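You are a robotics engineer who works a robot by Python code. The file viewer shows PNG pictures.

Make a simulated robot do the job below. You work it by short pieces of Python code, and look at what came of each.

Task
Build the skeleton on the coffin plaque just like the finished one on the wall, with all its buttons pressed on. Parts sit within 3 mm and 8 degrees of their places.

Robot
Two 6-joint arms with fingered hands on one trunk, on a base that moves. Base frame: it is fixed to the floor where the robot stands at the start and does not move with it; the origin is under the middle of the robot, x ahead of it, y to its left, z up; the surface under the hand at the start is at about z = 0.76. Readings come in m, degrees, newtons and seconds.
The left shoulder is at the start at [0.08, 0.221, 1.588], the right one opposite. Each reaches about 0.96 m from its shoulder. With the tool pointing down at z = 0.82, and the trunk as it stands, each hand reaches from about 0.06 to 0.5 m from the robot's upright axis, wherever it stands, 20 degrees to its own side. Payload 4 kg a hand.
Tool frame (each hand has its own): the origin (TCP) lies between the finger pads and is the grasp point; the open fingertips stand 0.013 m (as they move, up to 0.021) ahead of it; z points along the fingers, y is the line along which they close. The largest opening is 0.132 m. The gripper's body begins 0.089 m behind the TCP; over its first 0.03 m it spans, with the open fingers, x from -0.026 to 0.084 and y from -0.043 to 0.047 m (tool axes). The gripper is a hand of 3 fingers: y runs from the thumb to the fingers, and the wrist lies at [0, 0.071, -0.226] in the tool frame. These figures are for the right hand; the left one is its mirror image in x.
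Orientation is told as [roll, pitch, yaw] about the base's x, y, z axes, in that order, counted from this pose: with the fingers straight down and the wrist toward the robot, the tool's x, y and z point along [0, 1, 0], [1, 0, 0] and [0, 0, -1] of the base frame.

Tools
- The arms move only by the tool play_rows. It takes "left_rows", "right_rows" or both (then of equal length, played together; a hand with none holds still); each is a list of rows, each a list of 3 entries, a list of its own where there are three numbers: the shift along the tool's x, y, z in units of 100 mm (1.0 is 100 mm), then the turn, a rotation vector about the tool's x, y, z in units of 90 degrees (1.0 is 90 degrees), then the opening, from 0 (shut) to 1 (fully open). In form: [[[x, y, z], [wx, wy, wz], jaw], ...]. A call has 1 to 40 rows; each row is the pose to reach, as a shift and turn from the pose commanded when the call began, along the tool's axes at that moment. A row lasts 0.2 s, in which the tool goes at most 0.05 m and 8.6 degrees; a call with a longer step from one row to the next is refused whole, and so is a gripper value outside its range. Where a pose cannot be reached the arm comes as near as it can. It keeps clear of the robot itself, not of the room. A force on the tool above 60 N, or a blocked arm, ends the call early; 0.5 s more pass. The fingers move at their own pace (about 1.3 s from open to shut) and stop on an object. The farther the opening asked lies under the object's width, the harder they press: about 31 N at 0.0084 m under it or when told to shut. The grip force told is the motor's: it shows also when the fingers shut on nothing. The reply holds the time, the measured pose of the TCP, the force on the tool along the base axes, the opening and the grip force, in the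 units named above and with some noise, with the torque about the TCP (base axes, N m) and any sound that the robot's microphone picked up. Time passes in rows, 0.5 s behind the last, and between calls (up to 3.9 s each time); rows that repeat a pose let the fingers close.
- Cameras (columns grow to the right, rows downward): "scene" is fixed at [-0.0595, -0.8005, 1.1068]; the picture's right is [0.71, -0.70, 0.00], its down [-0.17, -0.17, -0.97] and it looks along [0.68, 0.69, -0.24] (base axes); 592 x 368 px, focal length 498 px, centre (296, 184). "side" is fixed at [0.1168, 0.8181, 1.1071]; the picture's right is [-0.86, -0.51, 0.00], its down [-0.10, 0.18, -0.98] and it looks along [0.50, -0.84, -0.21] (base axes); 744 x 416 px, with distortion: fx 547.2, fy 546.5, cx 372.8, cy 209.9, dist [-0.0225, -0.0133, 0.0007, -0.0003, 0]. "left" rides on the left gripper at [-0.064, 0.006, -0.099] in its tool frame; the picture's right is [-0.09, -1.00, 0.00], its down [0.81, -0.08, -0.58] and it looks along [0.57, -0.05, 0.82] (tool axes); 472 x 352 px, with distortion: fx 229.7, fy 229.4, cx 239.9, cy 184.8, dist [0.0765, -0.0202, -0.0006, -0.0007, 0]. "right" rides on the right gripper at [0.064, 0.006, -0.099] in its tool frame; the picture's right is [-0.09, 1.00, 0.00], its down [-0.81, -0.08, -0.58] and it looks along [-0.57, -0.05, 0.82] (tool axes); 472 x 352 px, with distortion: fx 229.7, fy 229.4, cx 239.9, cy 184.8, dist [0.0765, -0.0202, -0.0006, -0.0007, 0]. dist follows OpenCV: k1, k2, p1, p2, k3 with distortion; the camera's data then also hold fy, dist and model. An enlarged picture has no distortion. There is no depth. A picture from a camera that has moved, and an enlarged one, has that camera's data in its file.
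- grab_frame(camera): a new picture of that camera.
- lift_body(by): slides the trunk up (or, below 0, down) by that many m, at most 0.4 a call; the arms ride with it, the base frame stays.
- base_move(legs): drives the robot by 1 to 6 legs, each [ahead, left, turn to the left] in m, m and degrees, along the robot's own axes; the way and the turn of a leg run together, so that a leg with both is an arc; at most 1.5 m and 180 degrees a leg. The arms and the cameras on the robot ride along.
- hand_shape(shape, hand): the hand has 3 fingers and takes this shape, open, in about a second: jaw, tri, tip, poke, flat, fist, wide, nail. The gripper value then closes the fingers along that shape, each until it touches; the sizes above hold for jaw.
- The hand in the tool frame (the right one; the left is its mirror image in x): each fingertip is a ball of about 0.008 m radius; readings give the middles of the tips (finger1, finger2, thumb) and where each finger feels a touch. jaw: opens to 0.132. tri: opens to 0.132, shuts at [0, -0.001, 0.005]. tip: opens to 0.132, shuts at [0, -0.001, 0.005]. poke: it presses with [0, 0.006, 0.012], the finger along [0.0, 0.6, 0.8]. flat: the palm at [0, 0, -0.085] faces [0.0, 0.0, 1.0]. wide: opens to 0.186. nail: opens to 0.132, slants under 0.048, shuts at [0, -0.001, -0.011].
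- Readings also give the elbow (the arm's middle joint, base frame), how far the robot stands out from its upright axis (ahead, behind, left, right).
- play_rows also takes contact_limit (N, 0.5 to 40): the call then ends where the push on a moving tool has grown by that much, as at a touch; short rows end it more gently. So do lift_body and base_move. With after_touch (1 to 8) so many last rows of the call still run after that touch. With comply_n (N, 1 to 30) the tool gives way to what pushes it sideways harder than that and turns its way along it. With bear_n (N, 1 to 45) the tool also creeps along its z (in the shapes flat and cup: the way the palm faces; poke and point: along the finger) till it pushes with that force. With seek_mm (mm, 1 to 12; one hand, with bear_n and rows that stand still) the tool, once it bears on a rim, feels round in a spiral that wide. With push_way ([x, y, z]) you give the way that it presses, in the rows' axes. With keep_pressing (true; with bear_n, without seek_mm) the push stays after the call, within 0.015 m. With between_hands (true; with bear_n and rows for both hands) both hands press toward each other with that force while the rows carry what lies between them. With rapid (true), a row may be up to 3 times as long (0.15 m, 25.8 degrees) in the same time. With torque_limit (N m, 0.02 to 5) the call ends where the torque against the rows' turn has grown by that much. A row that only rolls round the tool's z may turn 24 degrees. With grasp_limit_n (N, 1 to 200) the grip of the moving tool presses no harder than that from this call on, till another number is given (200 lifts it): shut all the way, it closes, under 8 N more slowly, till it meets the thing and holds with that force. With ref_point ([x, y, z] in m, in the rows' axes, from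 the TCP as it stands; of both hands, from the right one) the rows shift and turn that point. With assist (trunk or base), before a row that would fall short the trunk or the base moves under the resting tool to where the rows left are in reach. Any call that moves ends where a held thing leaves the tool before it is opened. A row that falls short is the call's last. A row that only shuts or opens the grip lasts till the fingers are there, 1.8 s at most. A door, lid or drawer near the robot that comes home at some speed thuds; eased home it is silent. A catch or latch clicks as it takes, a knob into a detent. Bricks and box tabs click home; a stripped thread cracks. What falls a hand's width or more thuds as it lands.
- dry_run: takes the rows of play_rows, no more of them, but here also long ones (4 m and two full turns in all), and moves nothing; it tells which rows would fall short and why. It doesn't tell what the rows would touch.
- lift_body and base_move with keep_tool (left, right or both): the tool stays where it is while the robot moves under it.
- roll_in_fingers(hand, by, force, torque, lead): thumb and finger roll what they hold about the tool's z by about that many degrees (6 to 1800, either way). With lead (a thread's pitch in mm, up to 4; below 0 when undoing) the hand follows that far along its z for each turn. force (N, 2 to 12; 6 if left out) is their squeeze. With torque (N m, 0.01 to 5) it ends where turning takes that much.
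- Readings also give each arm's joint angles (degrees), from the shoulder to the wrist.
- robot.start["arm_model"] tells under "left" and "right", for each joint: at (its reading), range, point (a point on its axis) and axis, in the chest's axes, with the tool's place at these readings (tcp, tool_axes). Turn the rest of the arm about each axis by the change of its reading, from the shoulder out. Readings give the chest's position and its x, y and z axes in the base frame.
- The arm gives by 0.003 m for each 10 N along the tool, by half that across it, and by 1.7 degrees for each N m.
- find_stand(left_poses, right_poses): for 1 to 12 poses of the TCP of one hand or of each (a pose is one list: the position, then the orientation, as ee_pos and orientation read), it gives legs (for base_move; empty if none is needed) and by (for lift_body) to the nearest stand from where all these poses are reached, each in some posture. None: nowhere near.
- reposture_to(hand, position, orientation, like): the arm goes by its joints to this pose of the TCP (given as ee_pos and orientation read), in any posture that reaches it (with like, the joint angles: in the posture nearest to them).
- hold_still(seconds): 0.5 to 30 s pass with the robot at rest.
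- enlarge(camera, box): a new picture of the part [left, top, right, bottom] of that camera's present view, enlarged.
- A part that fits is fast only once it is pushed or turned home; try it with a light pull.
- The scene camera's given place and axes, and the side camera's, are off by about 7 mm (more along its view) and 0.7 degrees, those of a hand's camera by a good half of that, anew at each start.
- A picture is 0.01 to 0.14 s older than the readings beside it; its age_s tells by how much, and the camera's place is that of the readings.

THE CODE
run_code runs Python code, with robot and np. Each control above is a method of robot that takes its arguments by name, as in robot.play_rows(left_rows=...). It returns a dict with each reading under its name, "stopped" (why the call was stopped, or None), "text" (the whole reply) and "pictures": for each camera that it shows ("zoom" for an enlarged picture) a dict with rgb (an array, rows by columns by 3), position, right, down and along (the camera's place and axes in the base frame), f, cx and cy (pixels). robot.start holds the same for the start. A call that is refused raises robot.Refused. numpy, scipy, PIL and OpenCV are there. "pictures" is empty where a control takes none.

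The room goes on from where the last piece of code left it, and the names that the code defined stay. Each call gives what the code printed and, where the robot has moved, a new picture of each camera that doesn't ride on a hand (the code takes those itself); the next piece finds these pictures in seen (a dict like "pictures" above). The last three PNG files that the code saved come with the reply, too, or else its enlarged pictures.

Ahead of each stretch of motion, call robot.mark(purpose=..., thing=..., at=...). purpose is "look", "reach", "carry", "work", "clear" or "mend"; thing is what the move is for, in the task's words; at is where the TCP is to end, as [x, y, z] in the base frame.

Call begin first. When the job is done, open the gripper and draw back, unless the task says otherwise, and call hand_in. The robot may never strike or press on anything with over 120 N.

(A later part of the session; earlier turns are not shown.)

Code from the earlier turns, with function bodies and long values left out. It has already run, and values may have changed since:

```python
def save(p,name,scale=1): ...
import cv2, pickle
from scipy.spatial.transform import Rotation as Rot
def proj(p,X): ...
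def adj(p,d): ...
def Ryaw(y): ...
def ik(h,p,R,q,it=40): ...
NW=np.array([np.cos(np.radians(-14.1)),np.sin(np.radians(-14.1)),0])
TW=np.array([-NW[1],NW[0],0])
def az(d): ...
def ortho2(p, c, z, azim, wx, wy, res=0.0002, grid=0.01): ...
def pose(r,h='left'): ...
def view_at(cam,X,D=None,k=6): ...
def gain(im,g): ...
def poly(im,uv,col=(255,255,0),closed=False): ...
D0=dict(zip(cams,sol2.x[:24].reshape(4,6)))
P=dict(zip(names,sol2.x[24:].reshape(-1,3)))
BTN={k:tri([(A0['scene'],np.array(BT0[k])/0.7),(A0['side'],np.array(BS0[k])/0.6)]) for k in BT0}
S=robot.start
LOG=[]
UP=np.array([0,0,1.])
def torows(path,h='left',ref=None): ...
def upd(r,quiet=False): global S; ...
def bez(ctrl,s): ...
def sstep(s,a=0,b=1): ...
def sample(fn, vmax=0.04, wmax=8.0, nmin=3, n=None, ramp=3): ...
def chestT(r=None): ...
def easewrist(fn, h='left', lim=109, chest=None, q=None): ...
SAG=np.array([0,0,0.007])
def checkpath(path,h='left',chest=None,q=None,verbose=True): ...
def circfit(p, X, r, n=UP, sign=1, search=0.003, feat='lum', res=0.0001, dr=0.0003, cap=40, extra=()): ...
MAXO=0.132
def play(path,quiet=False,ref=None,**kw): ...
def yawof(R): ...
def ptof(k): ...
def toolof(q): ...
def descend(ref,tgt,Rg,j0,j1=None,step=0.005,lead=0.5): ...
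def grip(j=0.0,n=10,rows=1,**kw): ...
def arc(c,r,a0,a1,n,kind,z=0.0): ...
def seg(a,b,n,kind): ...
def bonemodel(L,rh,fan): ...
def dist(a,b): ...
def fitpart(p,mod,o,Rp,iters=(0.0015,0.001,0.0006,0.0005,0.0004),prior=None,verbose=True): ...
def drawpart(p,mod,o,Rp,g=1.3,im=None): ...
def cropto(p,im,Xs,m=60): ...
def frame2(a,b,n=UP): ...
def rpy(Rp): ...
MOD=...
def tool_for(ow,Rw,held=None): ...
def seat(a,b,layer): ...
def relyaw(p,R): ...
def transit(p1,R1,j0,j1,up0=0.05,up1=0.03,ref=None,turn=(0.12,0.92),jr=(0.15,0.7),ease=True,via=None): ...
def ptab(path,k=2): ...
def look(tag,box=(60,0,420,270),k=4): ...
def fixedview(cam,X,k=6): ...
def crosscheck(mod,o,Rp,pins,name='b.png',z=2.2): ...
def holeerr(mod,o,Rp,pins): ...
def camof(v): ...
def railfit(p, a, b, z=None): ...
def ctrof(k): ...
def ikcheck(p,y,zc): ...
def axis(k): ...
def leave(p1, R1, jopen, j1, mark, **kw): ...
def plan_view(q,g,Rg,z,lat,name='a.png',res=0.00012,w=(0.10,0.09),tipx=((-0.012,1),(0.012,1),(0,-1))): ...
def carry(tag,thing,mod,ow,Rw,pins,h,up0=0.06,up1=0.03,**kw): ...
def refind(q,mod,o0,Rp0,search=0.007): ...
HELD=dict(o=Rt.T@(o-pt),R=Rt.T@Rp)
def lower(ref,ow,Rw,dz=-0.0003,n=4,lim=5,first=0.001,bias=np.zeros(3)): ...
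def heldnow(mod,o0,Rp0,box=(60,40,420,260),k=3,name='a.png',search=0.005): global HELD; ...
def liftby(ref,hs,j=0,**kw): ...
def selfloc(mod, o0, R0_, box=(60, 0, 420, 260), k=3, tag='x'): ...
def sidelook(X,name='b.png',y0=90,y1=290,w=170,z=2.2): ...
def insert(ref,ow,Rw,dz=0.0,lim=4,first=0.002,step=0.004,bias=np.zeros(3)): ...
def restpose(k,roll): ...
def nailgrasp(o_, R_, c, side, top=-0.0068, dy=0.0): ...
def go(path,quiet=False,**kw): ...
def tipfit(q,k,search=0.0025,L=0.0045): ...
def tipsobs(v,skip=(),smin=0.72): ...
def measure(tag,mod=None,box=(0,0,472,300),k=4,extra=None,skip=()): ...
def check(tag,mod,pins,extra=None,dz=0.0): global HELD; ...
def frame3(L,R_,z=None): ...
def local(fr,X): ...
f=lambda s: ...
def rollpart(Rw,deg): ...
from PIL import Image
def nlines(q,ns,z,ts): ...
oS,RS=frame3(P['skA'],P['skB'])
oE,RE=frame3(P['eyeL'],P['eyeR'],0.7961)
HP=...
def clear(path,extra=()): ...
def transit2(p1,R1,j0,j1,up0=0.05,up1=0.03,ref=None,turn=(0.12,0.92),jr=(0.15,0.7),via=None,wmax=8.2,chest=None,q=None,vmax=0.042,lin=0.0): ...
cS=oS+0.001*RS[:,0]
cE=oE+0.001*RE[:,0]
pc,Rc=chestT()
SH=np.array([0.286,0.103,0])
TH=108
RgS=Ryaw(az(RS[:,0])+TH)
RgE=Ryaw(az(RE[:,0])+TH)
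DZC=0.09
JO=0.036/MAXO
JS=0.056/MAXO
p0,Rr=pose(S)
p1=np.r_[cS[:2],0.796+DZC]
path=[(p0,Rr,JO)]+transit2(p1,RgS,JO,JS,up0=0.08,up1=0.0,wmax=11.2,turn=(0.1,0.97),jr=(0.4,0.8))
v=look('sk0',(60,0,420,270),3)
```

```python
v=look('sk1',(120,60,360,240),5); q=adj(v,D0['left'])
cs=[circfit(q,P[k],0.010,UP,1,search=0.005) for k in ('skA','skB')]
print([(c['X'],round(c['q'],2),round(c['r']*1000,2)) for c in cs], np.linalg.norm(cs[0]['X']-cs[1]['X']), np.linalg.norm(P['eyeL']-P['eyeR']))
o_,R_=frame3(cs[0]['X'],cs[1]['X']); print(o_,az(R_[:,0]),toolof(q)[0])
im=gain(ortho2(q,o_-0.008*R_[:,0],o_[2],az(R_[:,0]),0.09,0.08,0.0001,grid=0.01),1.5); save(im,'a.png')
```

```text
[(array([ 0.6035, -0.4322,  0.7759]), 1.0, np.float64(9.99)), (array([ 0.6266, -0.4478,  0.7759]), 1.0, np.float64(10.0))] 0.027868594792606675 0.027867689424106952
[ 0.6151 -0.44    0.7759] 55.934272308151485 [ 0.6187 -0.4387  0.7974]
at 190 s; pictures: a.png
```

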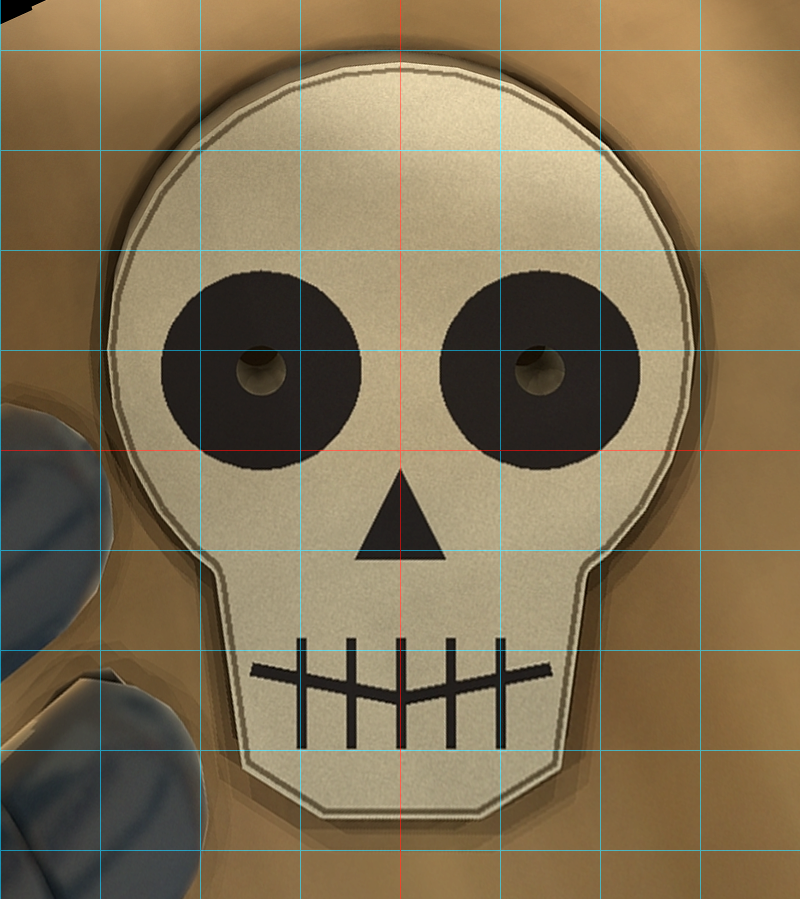

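```python
from scipy.ndimage import map_coordinates, gaussian_filter
g_=gaussian_filter(q['rgb'].astype(np.float32)[...,:2].mean(-1),0.7)
def prof(X,N,t): 
    uv=proj(q,o_+(X[None,:]+N[None,:]*t[:,None])@R_.T); return map_coordinates(g_,[uv[:,1],uv[:,0]],order=1)
def snap(F,kind,rng=0.0007):
    out=[]
    for X,N,_ in F:
        t=np.arange(-rng-0.0005,rng+0.00051,0.00005); pr=prof(X,N,t); c=pr[10:-10]; tt=t[10:-10]
        s=(pr[13:-7]-pr[7:-13]) if kind=='hole' else np.minimum(pr[2:-18],pr[18:-2])-c
        k=s.argmax(); w=np.clip(s-0.6*s[k],0,None)*(np.abs(tt-tt[k])<0.0003)
        if s[k]>12 and 0<k<len(tt)-1: out.append((X+N*(w*tt).sum()/w.sum(),N,kind))
    return out
e=0.013934
F=arc((0,e),0.010,0,360,40,'hole')+arc((0,-e),0.010,0,360,40,'hole')
Fl=snap(arc((0.002,0),0.02825,-122,122,90,'line'),'line')
for a,b in (((-0.0225,0.0175),(-0.0385,0.0155)),((-0.0385,-0.0155),(-0.0225,-0.0175)),((-0.0442,0.007),(-0.0442,-0.007))): Fl+=snap(seg(a,b,12,'line'),'line')
Ft=[]
for y in (-0.01,-0.005,0,0.005,0.01):
    for s in (1,-1):
        Ft+=snap([(np.array([x,y+s*0.0005,0]),np.array([0,s,0.]),'hole') for x in (-0.0277,-0.0287,-0.035,-0.036,-0.037)],'hole',0.0004)
Fn=snap([(np.array([-0.0189,y,0]),np.array([-1.,0,0]),'hole') for y in np.linspace(-0.0033,0.0033,8)],'hole',0.0005)
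print(len(Fl),len(Ft),len(Fn))
MOD['sk']=dict(f=F+Fl+Ft+Fn,holes=np.array([[0,e,0],[0,-e,0]]),rh=0.010)
oS,RS=fitpart(q,MOD['sk'],o_,R_); print(oS,rpy(RS))
ref=toolof(q); oS,RS=o_,R_
TH=103; cS=oS+0.002*RS[:,0]; RgS=Ryaw(az(RS[:,0])+TH); gS=cS+RgS[:,1]*(-0.0003)
v2=look('sk2',(20,20,450,260),3); q2=adj(v2,D0['left']); o2_,R2_=refind(q2,MOD['sk'],oS,RS); print(o2_,rpy(R2_),toolof(q2)[0]-o2_,ref[0]-oS)
plan_view(q,gS,RgS,0.7759,(0.0365,0.033),w=(0.09,0.11))
save(drawpart(q,MOD['sk'],oS,RS),'b.png',0.8)
```

```text
126 50 8
fit: inliers 264/264 med 0.004 mm off [-0.    0.    0.01]
[ 0.6151 -0.44    0.7759] [-0.01 -0.   55.94]
hole q [1.0, 1.0] [np.float64(9.98), np.float64(10.0)]
fit: inliers 264/264 med 0.010 mm off [-0.01  0.    0.  ]
[ 0.6151 -0.44    0.7759] [ 0.03 -0.   55.93] [0.0036 0.0013 0.0215] [0.0036 0.0013 0.0214]
at 190 s; pictures: a.png, b.png
```

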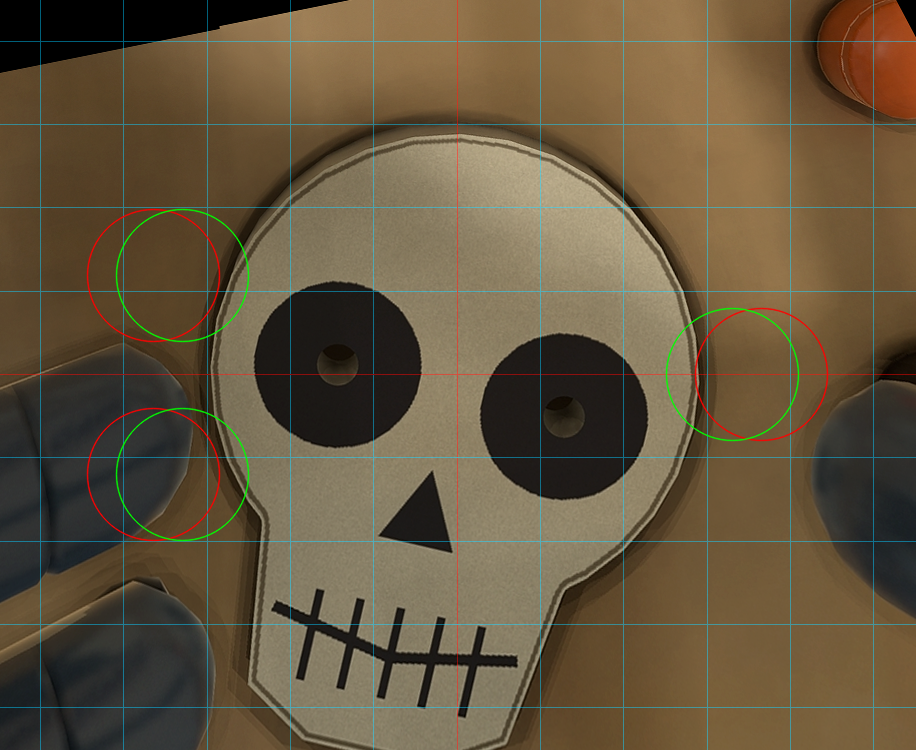

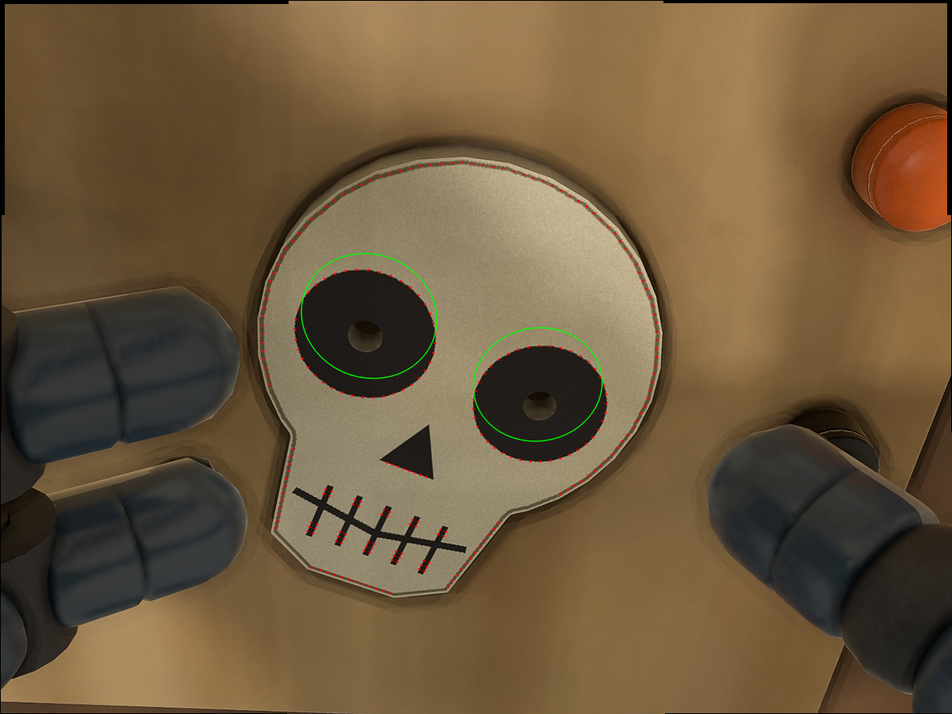

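```python
def ballout(q,C,r,n=60):
    d=C-q['position']; L=np.linalg.norm(d); d/=L; a=np.cross(d,UP); a/=np.linalg.norm(a); b=np.cross(d,a); t=np.linspace(0,2*np.pi,n)
    k=r*np.sqrt(1-(r/L)**2); return proj(q,C-d*r*r/L+k*(np.cos(t)[:,None]*a+np.sin(t)[:,None]*b))
pt,Rt=toolof(q); im=gain(q['rgb'],1.8)
for t,r_ in zip(([-0.012,0.0365,-0.0053],[0.012,0.0365,-0.0053],[0,-0.037,-0.0062]),(0.008,0.008,0.009)): poly(im,ballout(q,pt+Rt@np.array(t),r_),(255,0,0))
save(im,'a.png',0.9)
ims=[]
for b in ('b9','b8','o1','b7'):
    qv=view_at('scene',BTN[b]); u,v_=proj(qv,BTN[b]).astype(int); im=gain(qv['rgb'],2.5); im=np.pad(im,((60,60),(60,60),(0,0)))[v_:v_+120,u:u+120]
    ims.append(cv2.resize(im,None,fx=3,fy=3,interpolation=cv2.INTER_CUBIC)); print(b,qv['f']/np.linalg.norm(BTN[b]-qv['position'])*3/1000,'px/mm',np.degrees(np.arcsin((qv['position']-BTN[b])[2]/np.linalg.norm(BTN[b]-qv['position']))))
save(np.hstack(ims),'b.png')
```

```text
b9 13.623171771484289 px/mm 29.644644055107097
b8 13.089500819266464 px/mm 28.404030688211403
o1 11.526149185172988 px/mm 24.746730552518713
b7 12.59274272730001 px/mm 27.218605566556892
at 190 s; pictures: a.png, b.png
```

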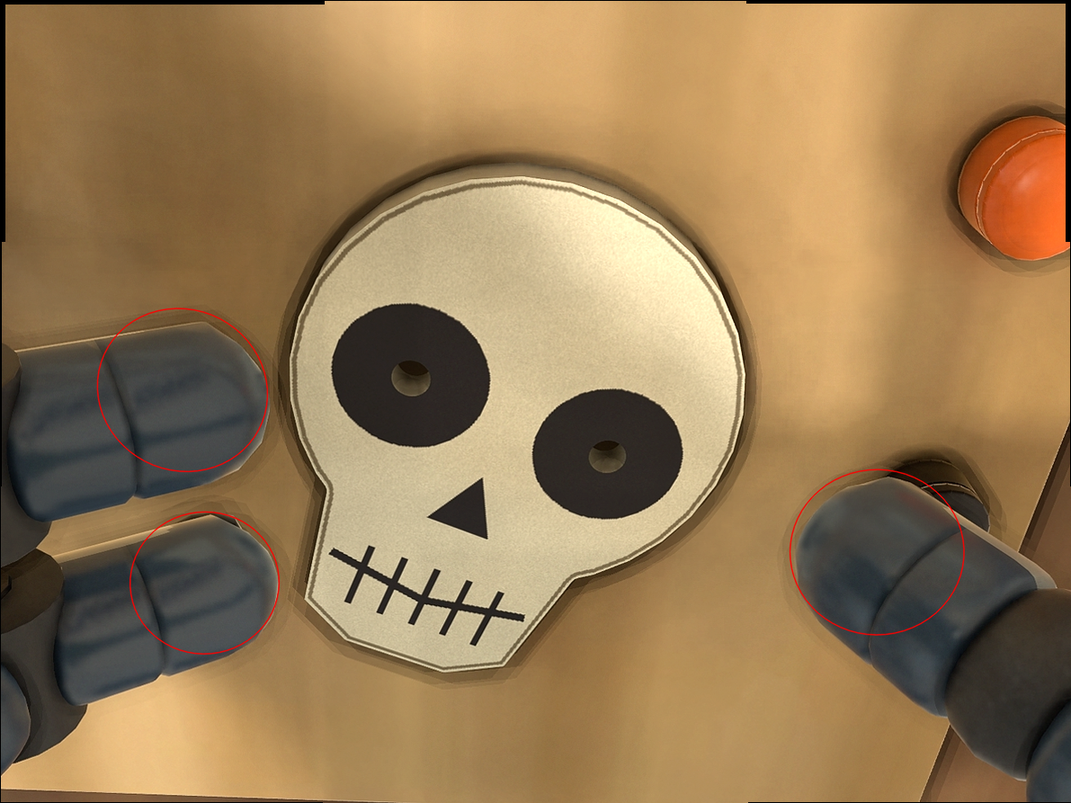

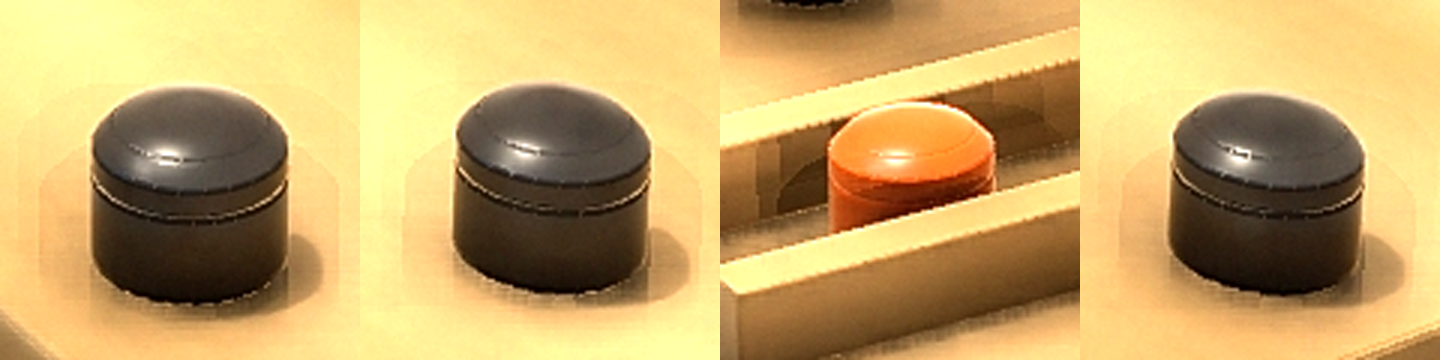

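```python
gS=cS+RgS[:,1]*(-0.0006)
robot.mark(purpose='reach',thing='skull',at=[float(gS[0]),float(gS[1]),0.770])
r=play(descend(ref,np.r_[gS[:2],0.7685],RgS,JS,step=0.0035),ref=ref,contact_limit=3)
ref,o,Rp=heldnow(MOD['sk'],oS,RS)
print('target',gS,'err in tool',np.round(RgS.T@(ref[0]-(o+0.002*Rp[:,0]))*1000,2))
```

```text
t 192.5 stop stopped in row 9 (left hand): the force on the tool changed by as much as was asked; the commanded pose now lies on the row's line, as far along as the tool got pos [0.6163, -0.439, 0.7736] rpy [-0.2, -0.2, 159.0] F [0.5, 0.3, 0.9] T [-0.02, -0.06, 0.02] open 0.0556 grip 0.1
  tips [[-0.0113, 0.0363, -0.006], [0.0122, 0.0367, -0.0047], [-0.0002, -0.037, -0.0062]] q [-34.5, 33.2, 0.0, 55.0, -29.8, -60.0, -129.5] chest [0.1124, -0.0558, 1.3414]
  | left_touch: [-, -, [0.0026, -0.0387, 0.0039]] | left joints allow a turn about the tool's z of: [30.0, -50.0] | stops so far: 1 | stopped in row 9 (left hand): the force on the tool changed by as much as was asked; the commanded pose now lies on the row's line, as far along as the tool got
hole q [1.0, 1.0] [np.float64(10.02), np.float64(10.03)]
fit: inliers 254/264 med 0.008 mm off [-0.01  0.    0.  ]
tool [ 0.6171 -0.4384  0.772 ] part [ 0.6151 -0.4396  0.7763] [ 0.04 -0.02 55.85] in tool [ 1.89  1.52 -4.22] [ -0.13   0.2  166.91]
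target [ 0.6168 -0.4385  0.7759] err in tool [ 0.04 -1.06  4.22]
at 192 s; pictures: scene, side, a.png
```

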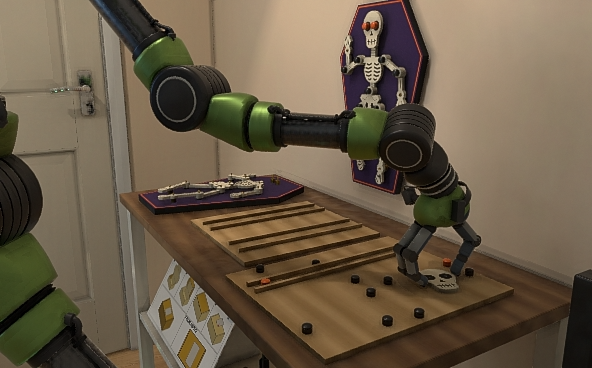

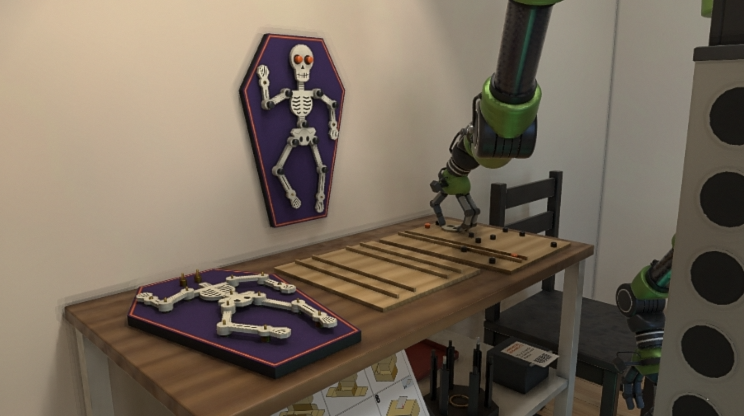

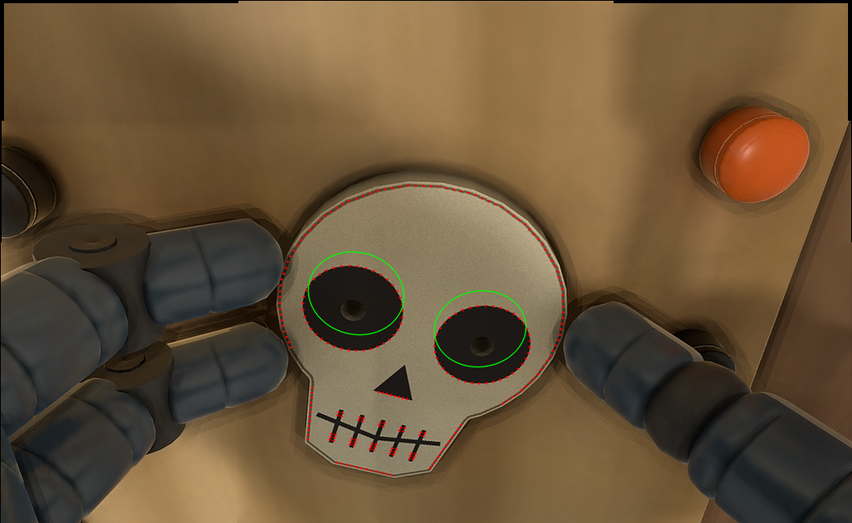

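```python
J2=0.0512/MAXO
r=play([(ref[0]+[0,0,-h],ref[1],J2) for h in (0.0005,0.002,0.0035,0.005,0.0065)],ref=ref,contact_limit=3,grasp_limit_n=5)
r=grip(0.0,5,bear_n=3)
ref,o,Rp=heldnow(MOD['sk'],oS,RS)
```

```text
t 193.9 stop stopped in row 4 (left hand): the force on the tool changed by as much as was asked; the commanded pose now lies on the row's line, as far along as the tool got pos [0.6156, -0.4369, 0.7725] rpy [-0.2, -0.3, 159.0] F [0.8, 1.7, 0.8] T [0.0, -0.02, -0.01] open 0.0535 grip 4.9
  tips [[-0.0119, 0.0337, -0.0086], [0.0123, 0.0341, -0.0073], [0.0006, -0.0338, -0.0084]] q [-34.5, 33.4, 0.0, 54.7, -29.8, -60.0, -129.5] chest [0.1124, -0.0558, 1.3413]
  | left_touch: [[-0.0107, 0.0283, -0.0017], [0.0095, 0.029, -0.0021], [0.0003, -0.0281, -0.0039]] | left joints allow a turn about the tool's z of: [30.0, -50.0] | stops so far: 1 | stopped in row 4 (left hand): the force on the tool changed by as much as was asked; the commanded pose now lies on the row's line, as far along as the tool got
t 194.9 stop None pos [0.6155, -0.4368, 0.7726] rpy [-0.2, -0.3, 159.0] F [-0.9, 0.8, 3.1] T [0.0, 0.05, -0.01] open 0.0525 grip 5.3
  tips [[-0.0119, 0.0337, -0.0086], [0.012, 0.0333, -0.0077], [0.0002, -0.0332, -0.0091]] q [-34.4, 33.4, 0.0, 54.7, -29.7, -59.9, -129.5] chest [0.1119, -0.0555, 1.3414]
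  | left_touch: [[-0.0075, 0.0293, -0.0008], [0.01, 0.0275, -0.0022], [-0.0003, -0.0291, -0.0035]] | left joints allow a turn about the tool's z of: [30.0, -50.0] | stops so far: 1
hole q [1.0, 1.0] [np.float64(9.99), np.float64(10.0)]
fit: inliers 235/264 med 0.008 mm off [-0.01  0.    0.01]
tool [ 0.6171 -0.4385  0.7716] part [ 0.6153 -0.4399  0.7759] [ 0.08 -0.02 55.7 ] in tool [ 1.9   1.22 -4.37] [ -0.16   0.14 166.78]
at 195 s; pictures: scene, side, a.png
```

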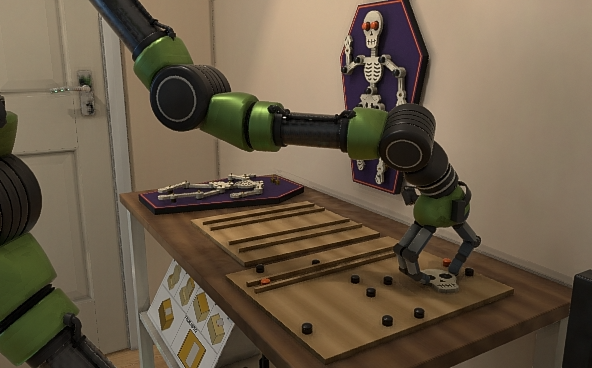

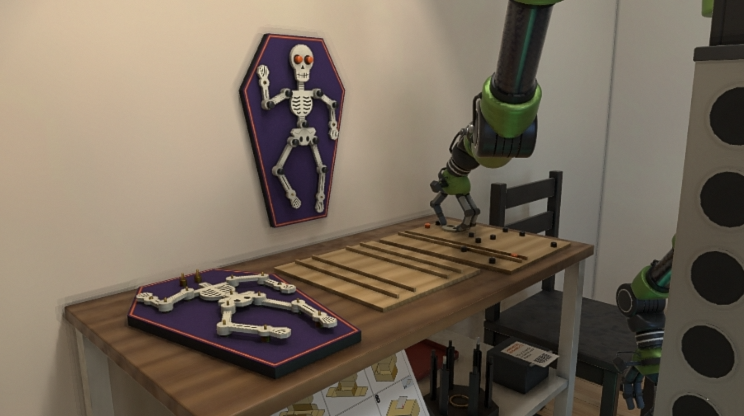

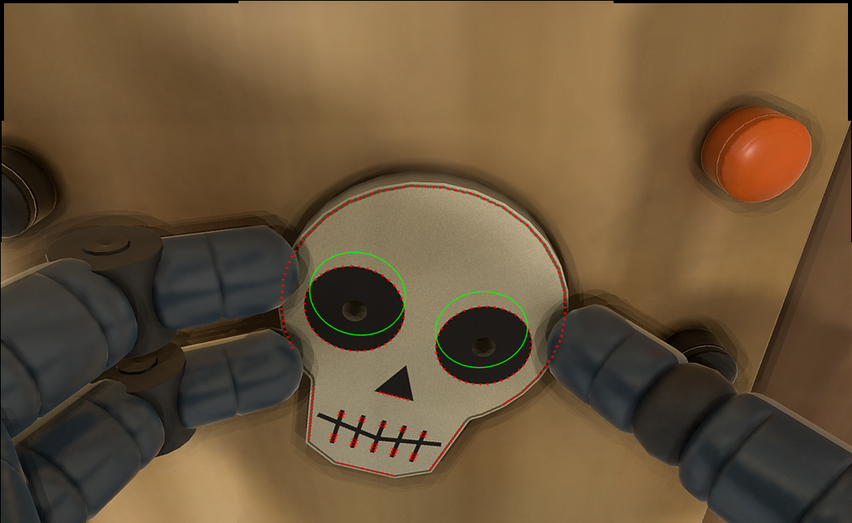

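```python
oE,RE=frame3(P['eyeL'],P['eyeR'],0.7961)
robot.mark(purpose='carry',thing='skull',at=tool_for(oE,RE)[0].tolist())
r=liftby(ref,[0.004,0.009])
pt,Rt=ref[0]+[0,0,0.009],ref[1]
ref,o,Rp=heldnow(MOD['sk'],pt+Rt@HELD['o'],Rt@HELD['R'])
sidelook(o,'b.png',w=200,z=1.6)
```

```text
t 196.0 stop stopped in row 2 (left hand): the held thing left the tool; the commanded pose is now the measured one pos [0.6146, -0.4384, 0.7784] rpy [-0.2, -0.3, 159.0] F [-0.4, 0.4, 0.0] T [-0.01, 0.03, -0.02] open 0.041 grip 0.1
  tips [[-0.0124, 0.029, -0.0103], [0.0113, 0.0286, -0.011], [0.0004, -0.0307, -0.0117]] q [-34.5, 33.1, 0.0, 56.2, -29.4, -61.0, -130.2] chest [0.1125, -0.0559, 1.3414]
  | left joints allow a turn about the tool's z of: [30.0, -50.0] | stops so far: 1 | stopped in row 2 (left hand): the held thing left the tool; the commanded pose is now the measured one
hole q [0.23, 0.22] [np.float64(9.92), np.float64(9.92)]
fit: inliers 199/264 med 0.011 mm off [-0.01  0.    0.03]
tool [ 0.6155 -0.4383  0.7789] part [ 0.6149 -0.4403  0.7769] [ 0.06  0.   55.62] in tool [ 2.08 -0.16  2.08] [ -0.18   0.18 166.72]
at 197 s; pictures: scene, side, a.png, b.png
```

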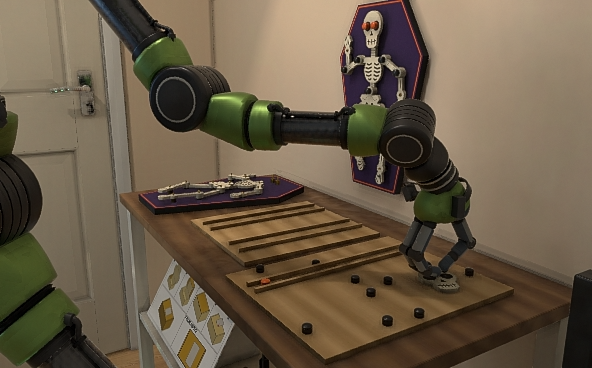

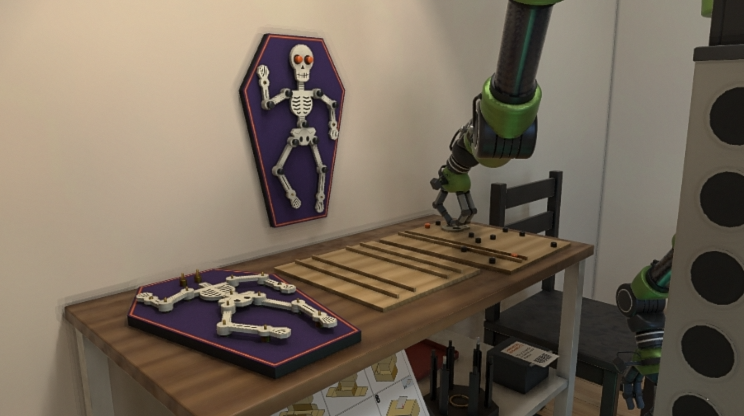

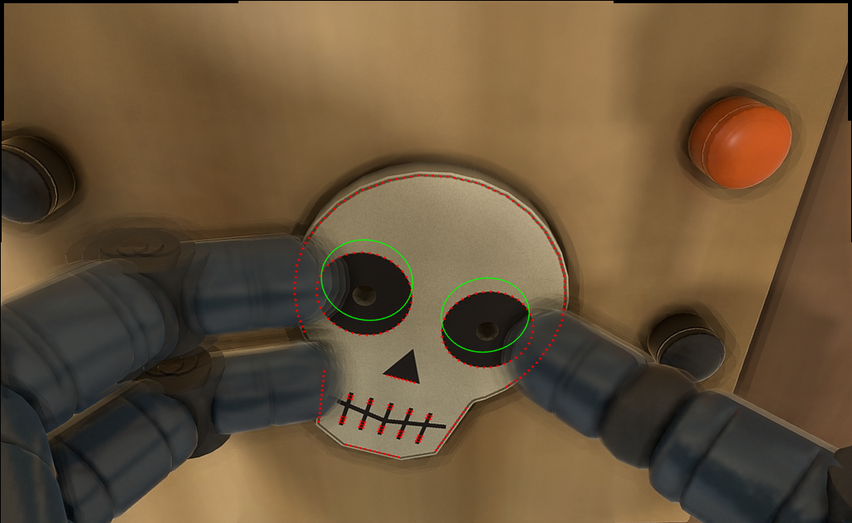

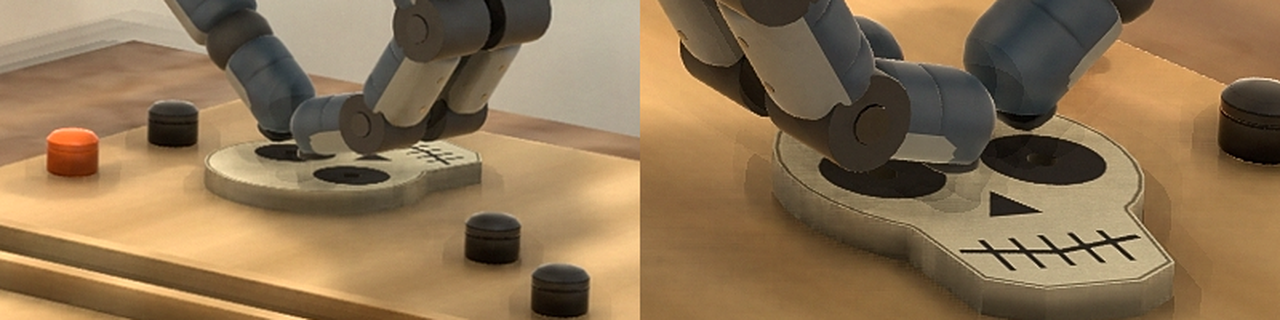

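```python
v=look('sk3',(100,40,380,240),3); q=adj(v,D0['left']); ref=toolof(q)
o,Rp=fitpart(q,MOD['sk'],np.r_[o[:2],0.7759],Rp,iters=(0.002,0.0015,0.001,0.0006,0.0004)); print(o,rpy(Rp),ref[0])
oS,RS=o,Rp; cS=oS+0.002*RS[:,0]; RgS=Ryaw(az(RS[:,0])+TH); gS=cS+RgS[:,1]*(-0.0006); print(gS, RgS.T@(ref[0]-gS)*1000)
save(drawpart(q,MOD['sk'],o,Rp),'b.png',0.8)
```

```text
fit: inliers 143/264 med 0.008 mm off [0.   0.   0.01]
[ 0.6149 -0.4403  0.7768] [ 0.08  0.03 55.56] [ 0.6155 -0.4383  0.7788]
[ 0.6166 -0.4388  0.7768] [-0.1445  1.2359 -2.0035]
at 197 s; pictures: b.png
```

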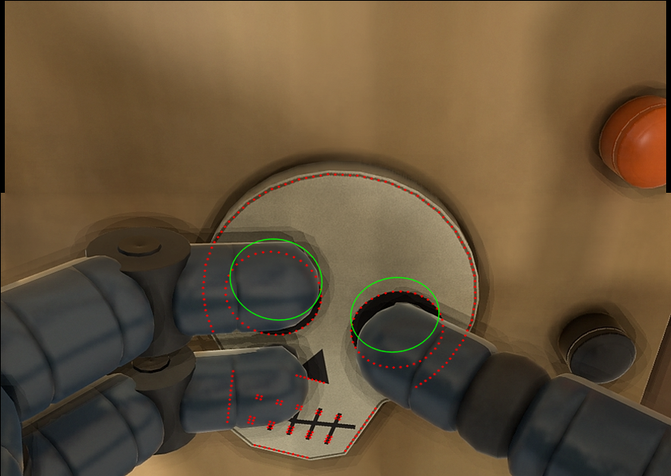

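```python
robot.mark(purpose='mend',thing='skull',at=[float(gS[0]),float(gS[1]),0.770])
top=oS[2]; pa=np.r_[gS[:2],top+0.005]
path=[(pa,RgS,0.025/MAXO),(pa,RgS,JS)]+[(np.r_[gS[:2],top+h],RgS,JS) for h in (0.002,-0.001,-0.004,-0.006,-0.008)]
r=play(path,ref=ref,contact_limit=3)
ref,o,Rp=heldnow(MOD['sk'],oS,RS)
print('err in tool',np.round(RgS.T@(ref[0]-(o+0.002*Rp[:,0]))*1000,2))
```

```text
t 199.7 stop stopped in row 7 (left hand): the force on the tool changed by as much as was asked; the commanded pose now lies on the row's line, as far along as the tool got pos [0.6176, -0.4377, 0.7737] rpy [-0.1, 0.3, 158.5] F [0.4, 0.3, 0.6] T [-0.02, -0.06, 0.02] open 0.0554 grip 0.0
  tips [[-0.0123, 0.0361, -0.0062], [0.012, 0.0358, -0.0058], [0.0, -0.0366, -0.0069]] q [-34.4, 33.2, 0.0, 55.0, -29.9, -59.4, -129.8] chest [0.1125, -0.0559, 1.3413]
  | left_touch: [-, -, [0.0014, -0.0395, 0.0034]] | left joints allow a turn about the tool's z of: [30.0, -50.0] | stops so far: 1 | stopped in row 7 (left hand): the force on the tool changed by as much as was asked; the commanded pose now lies on the row's line, as far along as the tool got
hole q [1.0, 1.0] [np.float64(9.93), np.float64(9.95)]
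fit: inliers 252/264 med 0.007 mm off [-0.01  0.    0.  ]
tool [ 0.6187 -0.4397  0.772 ] part [ 0.6166 -0.4409  0.7763] [-0.06  0.02 55.61] in tool [ 1.82  1.57 -4.32] [  0.28   0.17 167.13]
err in tool [ 0.13 -1.16  4.3 ]
at 200 s; pictures: scene, side, a.png
```

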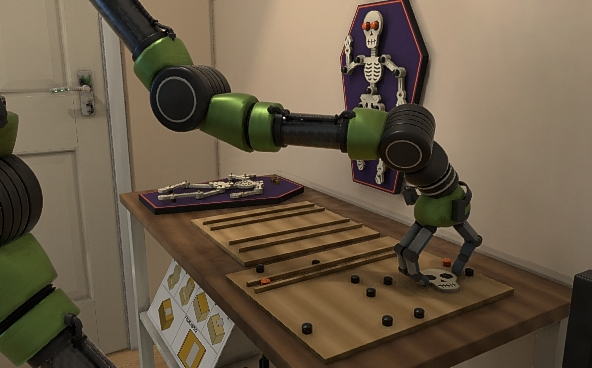

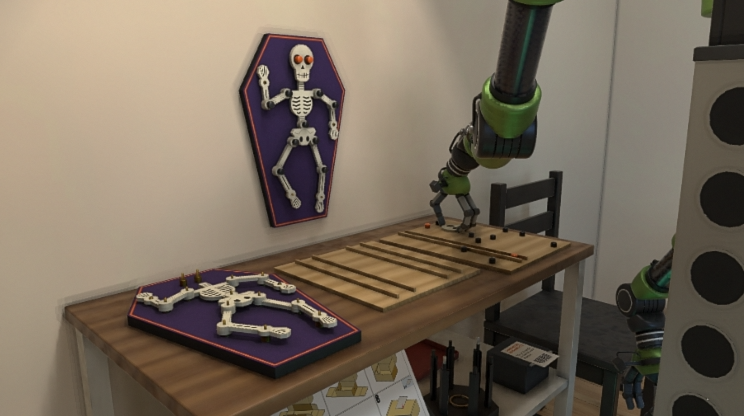

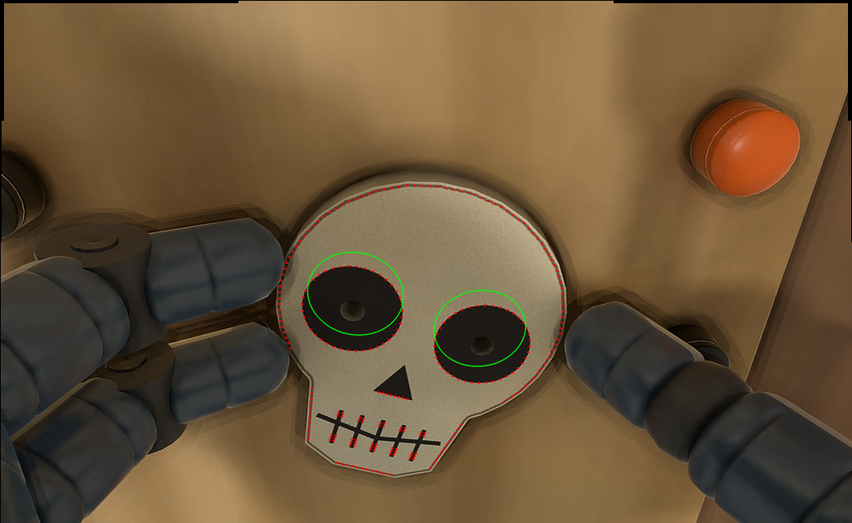

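```python
p0,Rr=ref
r=play([(p0+[0,0,-0.002],Rr,JS),(p0+[0,0,-0.0042],Rr,JS),(p0+[0,0,-0.0042],Rr,0.0),(p0+[0,0,-0.0042],Rr,0.0)],ref=ref,grasp_limit_n=10)
ref,o,Rp=heldnow(MOD['sk'],o,Rp)
sidelook(o,'b.png',w=200,z=1.6)
```

```text
t 201.5 stop None pos [0.6162, -0.4387, 0.7695] rpy [0.0, 0.4, 158.5] F [-0.3, -0.5, 3.3] T [-0.02, -0.05, 0.03] open 0.0499 grip 5.3
  tips [[-0.0119, 0.0321, -0.0101], [0.0121, 0.0325, -0.0099], [0.0008, -0.0334, -0.01]] q [-34.5, 33.3, 0.0, 54.3, -30.1, -58.7, -129.3] chest [0.1122, -0.0557, 1.3414]
  | left_mean force: [0.54, 0.01, 3.36] | left_touch: [[-0.0102, 0.0281, -0.0059], [0.0096, 0.0279, -0.0065], [0.0002, -0.0287, -0.0059]] | right_mean force: [0.19, 0.27, 0.34] | left joints allow a turn about the tool's z of: [30.0, -40.0] | stops so far: 1
hole q [1.0, 1.0] [np.float64(9.87), np.float64(9.86)]
fit: inliers 235/264 med 0.007 mm off [-0.01  0.    0.  ]
tool [ 0.6181 -0.4397  0.7681] part [ 0.6171 -0.4412  0.7751] [ 0.2   0.01 55.09] in tool [ 1.75  0.29 -7.04] [  0.41   0.13 166.65]
at 201 s; pictures: scene, side, a.png, b.png
```

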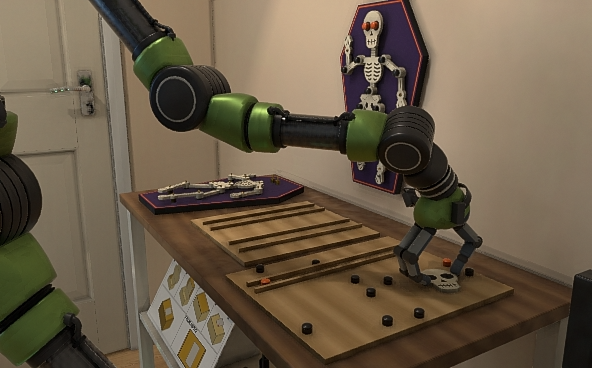

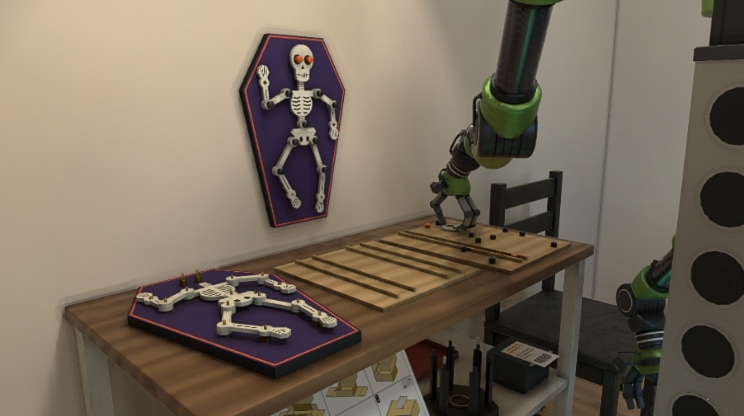

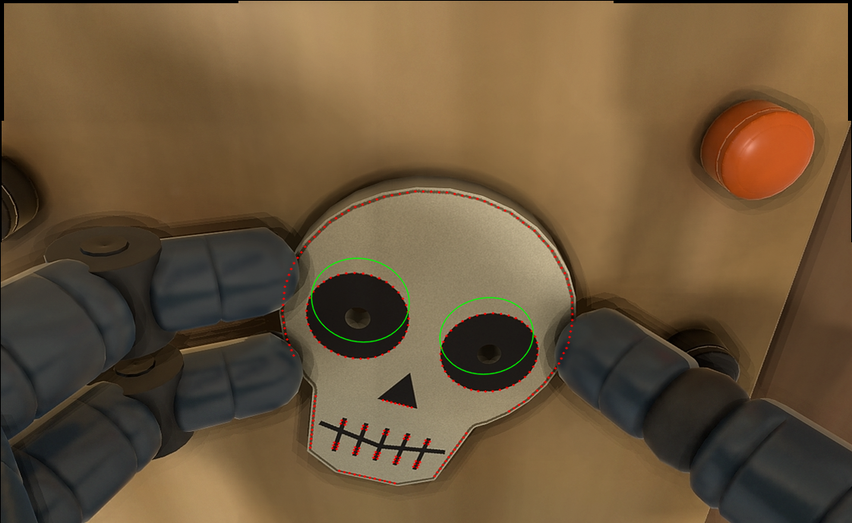

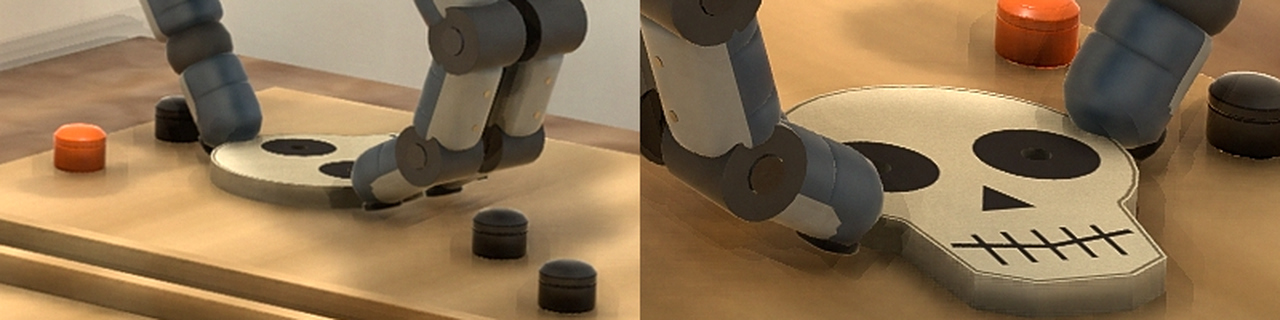

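```python
r=robot.grab_frame(camera='left'); print(r.keys()); print(r['text'][:900])
for s in LOG[-60:]:
    if s.get('left_shape')=='nail' and s['left_grasp_force']>3 and 'left_touch' in s:
        t=s['left_fingertips']; t=np.array(list(t.values())) if isinstance(t,dict) else np.array(t); c=s['left_touch']
        try:
            c=np.array([x if x is not None and len(x)==3 else [np.nan]*3 for x in (c.values() if isinstance(c,dict) else c)],float)
            d=(c-t)*1000; print(s['t'],s['left_opening'],s['left_grasp_force'],'Fz',s['left_contact_force'][2],'ahead',np.round(d[:,1]*[-1,-1,1],1),'below',np.round(d[:,2],1))
        except Exception as e: print(e,c)
Image.new('RGB',(8,8)).save('z.png')
```

```text
dict_keys(['stopped', 'text', 'taken', 'pictures'])
taken
67.4 0.0067 4.9 Fz 3.2 ahead [6.2 5.7 4.4] below [4.1 4.4 5.4]
68.8 0.0049 5.2 Fz -0.3 ahead [5.8 5.6 2.9] below [ 7.8  6.6 10.4]
70.3 0.0049 5.2 Fz 0.3 ahead [5.7 5.2 2.9] below [ 7.   7.2 10.2]
72.4 0.005 5.4 Fz 0.0 ahead [5.8 5.  2.1] below [ 6.4  6.4 10. ]
74.3 0.005 5.2 Fz 0.6 ahead [6.  4.  3.3] below [7.8 6.3 9.9]
80.1 0.0039 5.2 Fz 1.9 ahead [4.1 5.4 3.5] below [7.6 6.6 9.1]
85.1 0.0015 5.2 Fz 0.2 ahead [4.9 4.6 2.1] below [7.4 7.1 9.8]
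86.7 0.0015 5.5 Fz 0.4 ahead [4.5 4.1 2.8] below [7.  7.1 9.7]
93.3 0.0053 4.2 Fz 2.8 ahead [4.4 4.8 2.4] below [7.2 6.5 7.8]
96.6 0.0041 4.8 Fz -0.6 ahead [5.1 5.3 1.8] below [ 7.2  6.6 10. ]
98.7 0.0039 4.3 Fz 2.7 ahead [4.5 5.  2.8] below [ 6.9  6.2 10.4]
109.5 0.0058 4.5 Fz 3.6 ahead [6.1 6.8 3.6] below [5.8 6.6 6.9]
112.5 0.0042 4.2 Fz 0.9 ahead [4.4 4.7 1.4] below [ 7.5  6.5 10.2]
114.0 0.0044 4.4 Fz 0.9 ahead [5.2 4.8 2.3] below [7.1 6.6 8.9]
142.7 0.0035 5.2 Fz 2.0 ahead [6.5 5.3 3.5] below [5.9 7.4 9.3]
145.3 0.0024 4.5 Fz 0.3 ahead [6.  6.8 2.3] below [7.  8.9 9.5]
147.0 0.0037 4.3 Fz -0.1 ahead [5.  5.4 3.2] below [5.8 7.5 9.5]
153.4 0.004 4.8 Fz 3.1 ahead [5.1 5.7 2.7] below [7.4 6.6 9.6]
157.6 0.0024 4.4 Fz -0.9 ahead [4.5 6.1 2. ] below [ 8.7  7.6 10. ]
159.5 0.0024 4.7 Fz 0.2 ahead [4.7 5.7 2.6] below [8.2 7.1 9.8]
169.5 0.0293 4.7 Fz 4.9 ahead [ 5.6  4.9 -0.7] below [7.5 6.4 8.2]
170.5 0.0277 5.1 Fz -0.7 ahead [5.1 5.1 1.9] below [7.2 7.1 9.7]
175.4 0.0275 4.8 Fz -0.4 ahead [5.3 5.1 1.9] below [6.6 7.3 9.9]
176.9 0.0275 4.7 Fz 0.3 ahead [4.8 4.1 1.9] below [ 7.4  7.  10. ]
178.5 0.0271 4.9 Fz 0.9 ahead [4.8 4.7 1.8] below [ 8.2  7.4 10.8]
193.9 0.0535 4.9 Fz 0.8 ahead [5.4 5.1 5.7] below [6.9 5.2 4.5]
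194.9 0.0525 5.3 Fz 3.1 ahead [4.4 5.8 4.1] below [7.8 5.5 5.6]
201.5 0.0499 5.3 Fz 3.3 ahead [4.  4.6 4.7] below [4.2 3.4 4.1]
at 201 s; pictures: z.png
```

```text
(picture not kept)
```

```python
def rel_touch(s=None):
    s=s or S; t=s['left_fingertips']; t=np.array(list(t.values())) if isinstance(t,dict) else np.array(t); c=s.get('left_touch')
    if c is None: print('no touch'); return
    c=np.array([x if x is not None and not isinstance(x,str) and len(x)==3 else [np.nan]*3 for x in (c.values() if isinstance(c,dict) else c)],float)
    d=(c-t)*1000; print('ahead',np.round(d[:,1]*[-1,-1,1],1),'below',np.round(d[:,2],1))
r=liftby(ref,[0.0005,0.001,0.0013,0.0016,0.0016],grasp_limit_n=10); rel_touch()
ref,o,Rp=heldnow(MOD['sk'],o,Rp)
```

```text
t 203.1 stop None pos [0.6163, -0.4391, 0.7702] rpy [0.0, 0.4, 158.5] F [-0.7, -0.2, 2.8] T [-0.02, -0.07, 0.02] open 0.0452 grip 10.2
  tips [[-0.0117, 0.031, -0.0107], [0.0125, 0.0309, -0.0106], [0.0006, -0.0318, -0.0134]] q [-34.5, 33.2, 0.0, 54.6, -30.1, -58.9, -129.5] chest [0.112, -0.0555, 1.3414]
  | left_touch: [[-0.0071, 0.0282, -0.0033], [0.0072, 0.0277, -0.0029], [0.0005, -0.0294, -0.0028]] | left joints allow a turn about the tool's z of: [30.0, -50.0] | stops so far: 1
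ahead [2.8 3.2 2.4] below [ 7.4  7.7 10.6]
hole q [1.0, 0.91] [np.float64(10.17), np.float64(10.12)]
fit: inliers 218/264 med 0.008 mm off [-0.01  0.    0.01]
tool [ 0.6168 -0.4406  0.7699] part [ 0.6165 -0.4427  0.7767] [ 0.98  0.12 54.98] in tool [ 2.03 -0.57 -6.75] [  1.28   0.34 166.55]
at 203 s; pictures: scene, side, a.png
```

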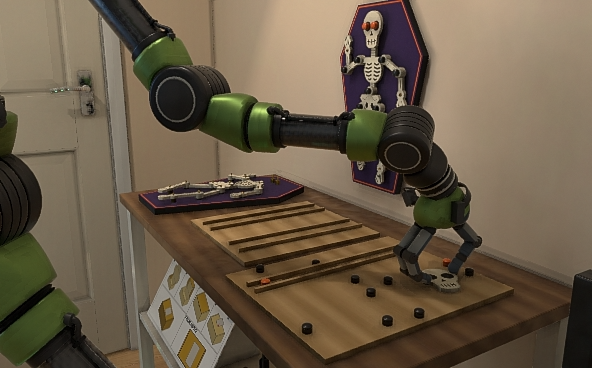

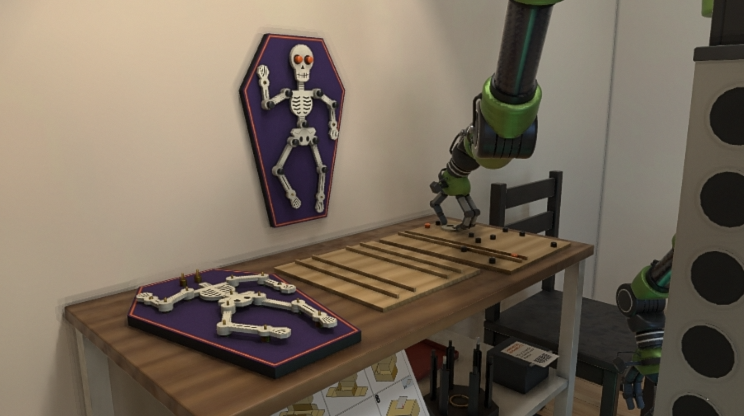

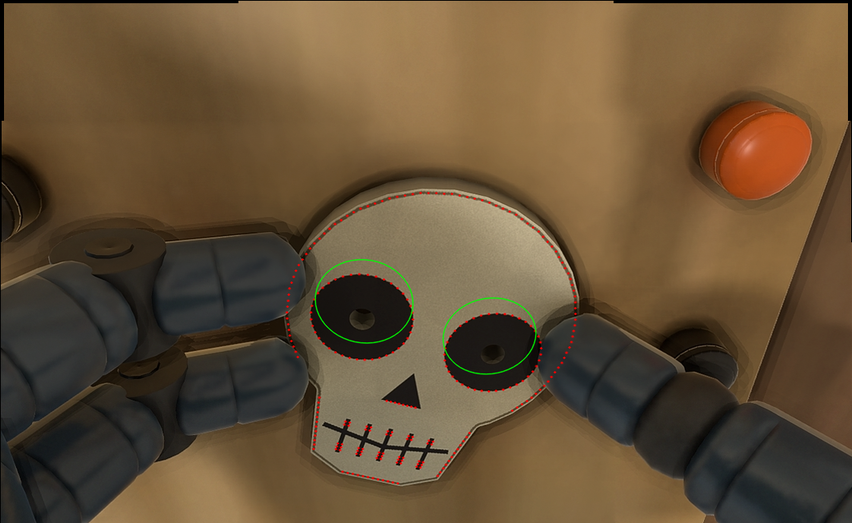

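```python
robot.mark(purpose='carry',thing='skull',at=tool_for(oE,RE)[0].tolist())
r=liftby(ref,[0.002,0.005,0.009]); rel_touch()
pt,Rt=ref[0]+[0,0,0.009],ref[1]
ref,o,Rp=heldnow(MOD['sk'],pt+Rt@HELD['o'],Rt@HELD['R'])
sidelook(o,'b.png',w=200,z=1.6)
```

```text
t 204.2 stop None pos [0.617, -0.4383, 0.7797] rpy [0.1, 0.2, 158.5] F [-0.3, -0.8, 0.2] T [0.01, 0.0, -0.02] open 0.0449 grip 9.7
  tips [[-0.0117, 0.031, -0.0107], [0.0125, 0.0309, -0.0106], [-0.0002, -0.0309, -0.0122]] q [-34.4, 32.9, 0.0, 56.5, -29.4, -60.5, -130.5] chest [0.1125, -0.0558, 1.3414]
  | left_touch: [[-0.0067, 0.0269, -0.003], [0.007, 0.0277, -0.0027], [0.0007, -0.0314, -0.0018]] | left joints allow a turn about the tool's z of: [30.0, -50.0] | stops so far: 1
ahead [ 4.1  3.2 -0.5] below [ 7.7  7.9 10.4]
hole q [1.0, 0.89] [np.float64(10.04), np.float64(10.01)]
fit: inliers 218/264 med 0.008 mm off [-0.01  0.    0.01]
tool [ 0.618  -0.4393  0.7792] part [ 0.6182 -0.4416  0.7858] [ 1.39  0.44 54.94] in tool [ 2.04 -1.1  -6.59] [  1.62   0.53 166.55]
at 204 s; pictures: scene, side, a.png, b.png
```

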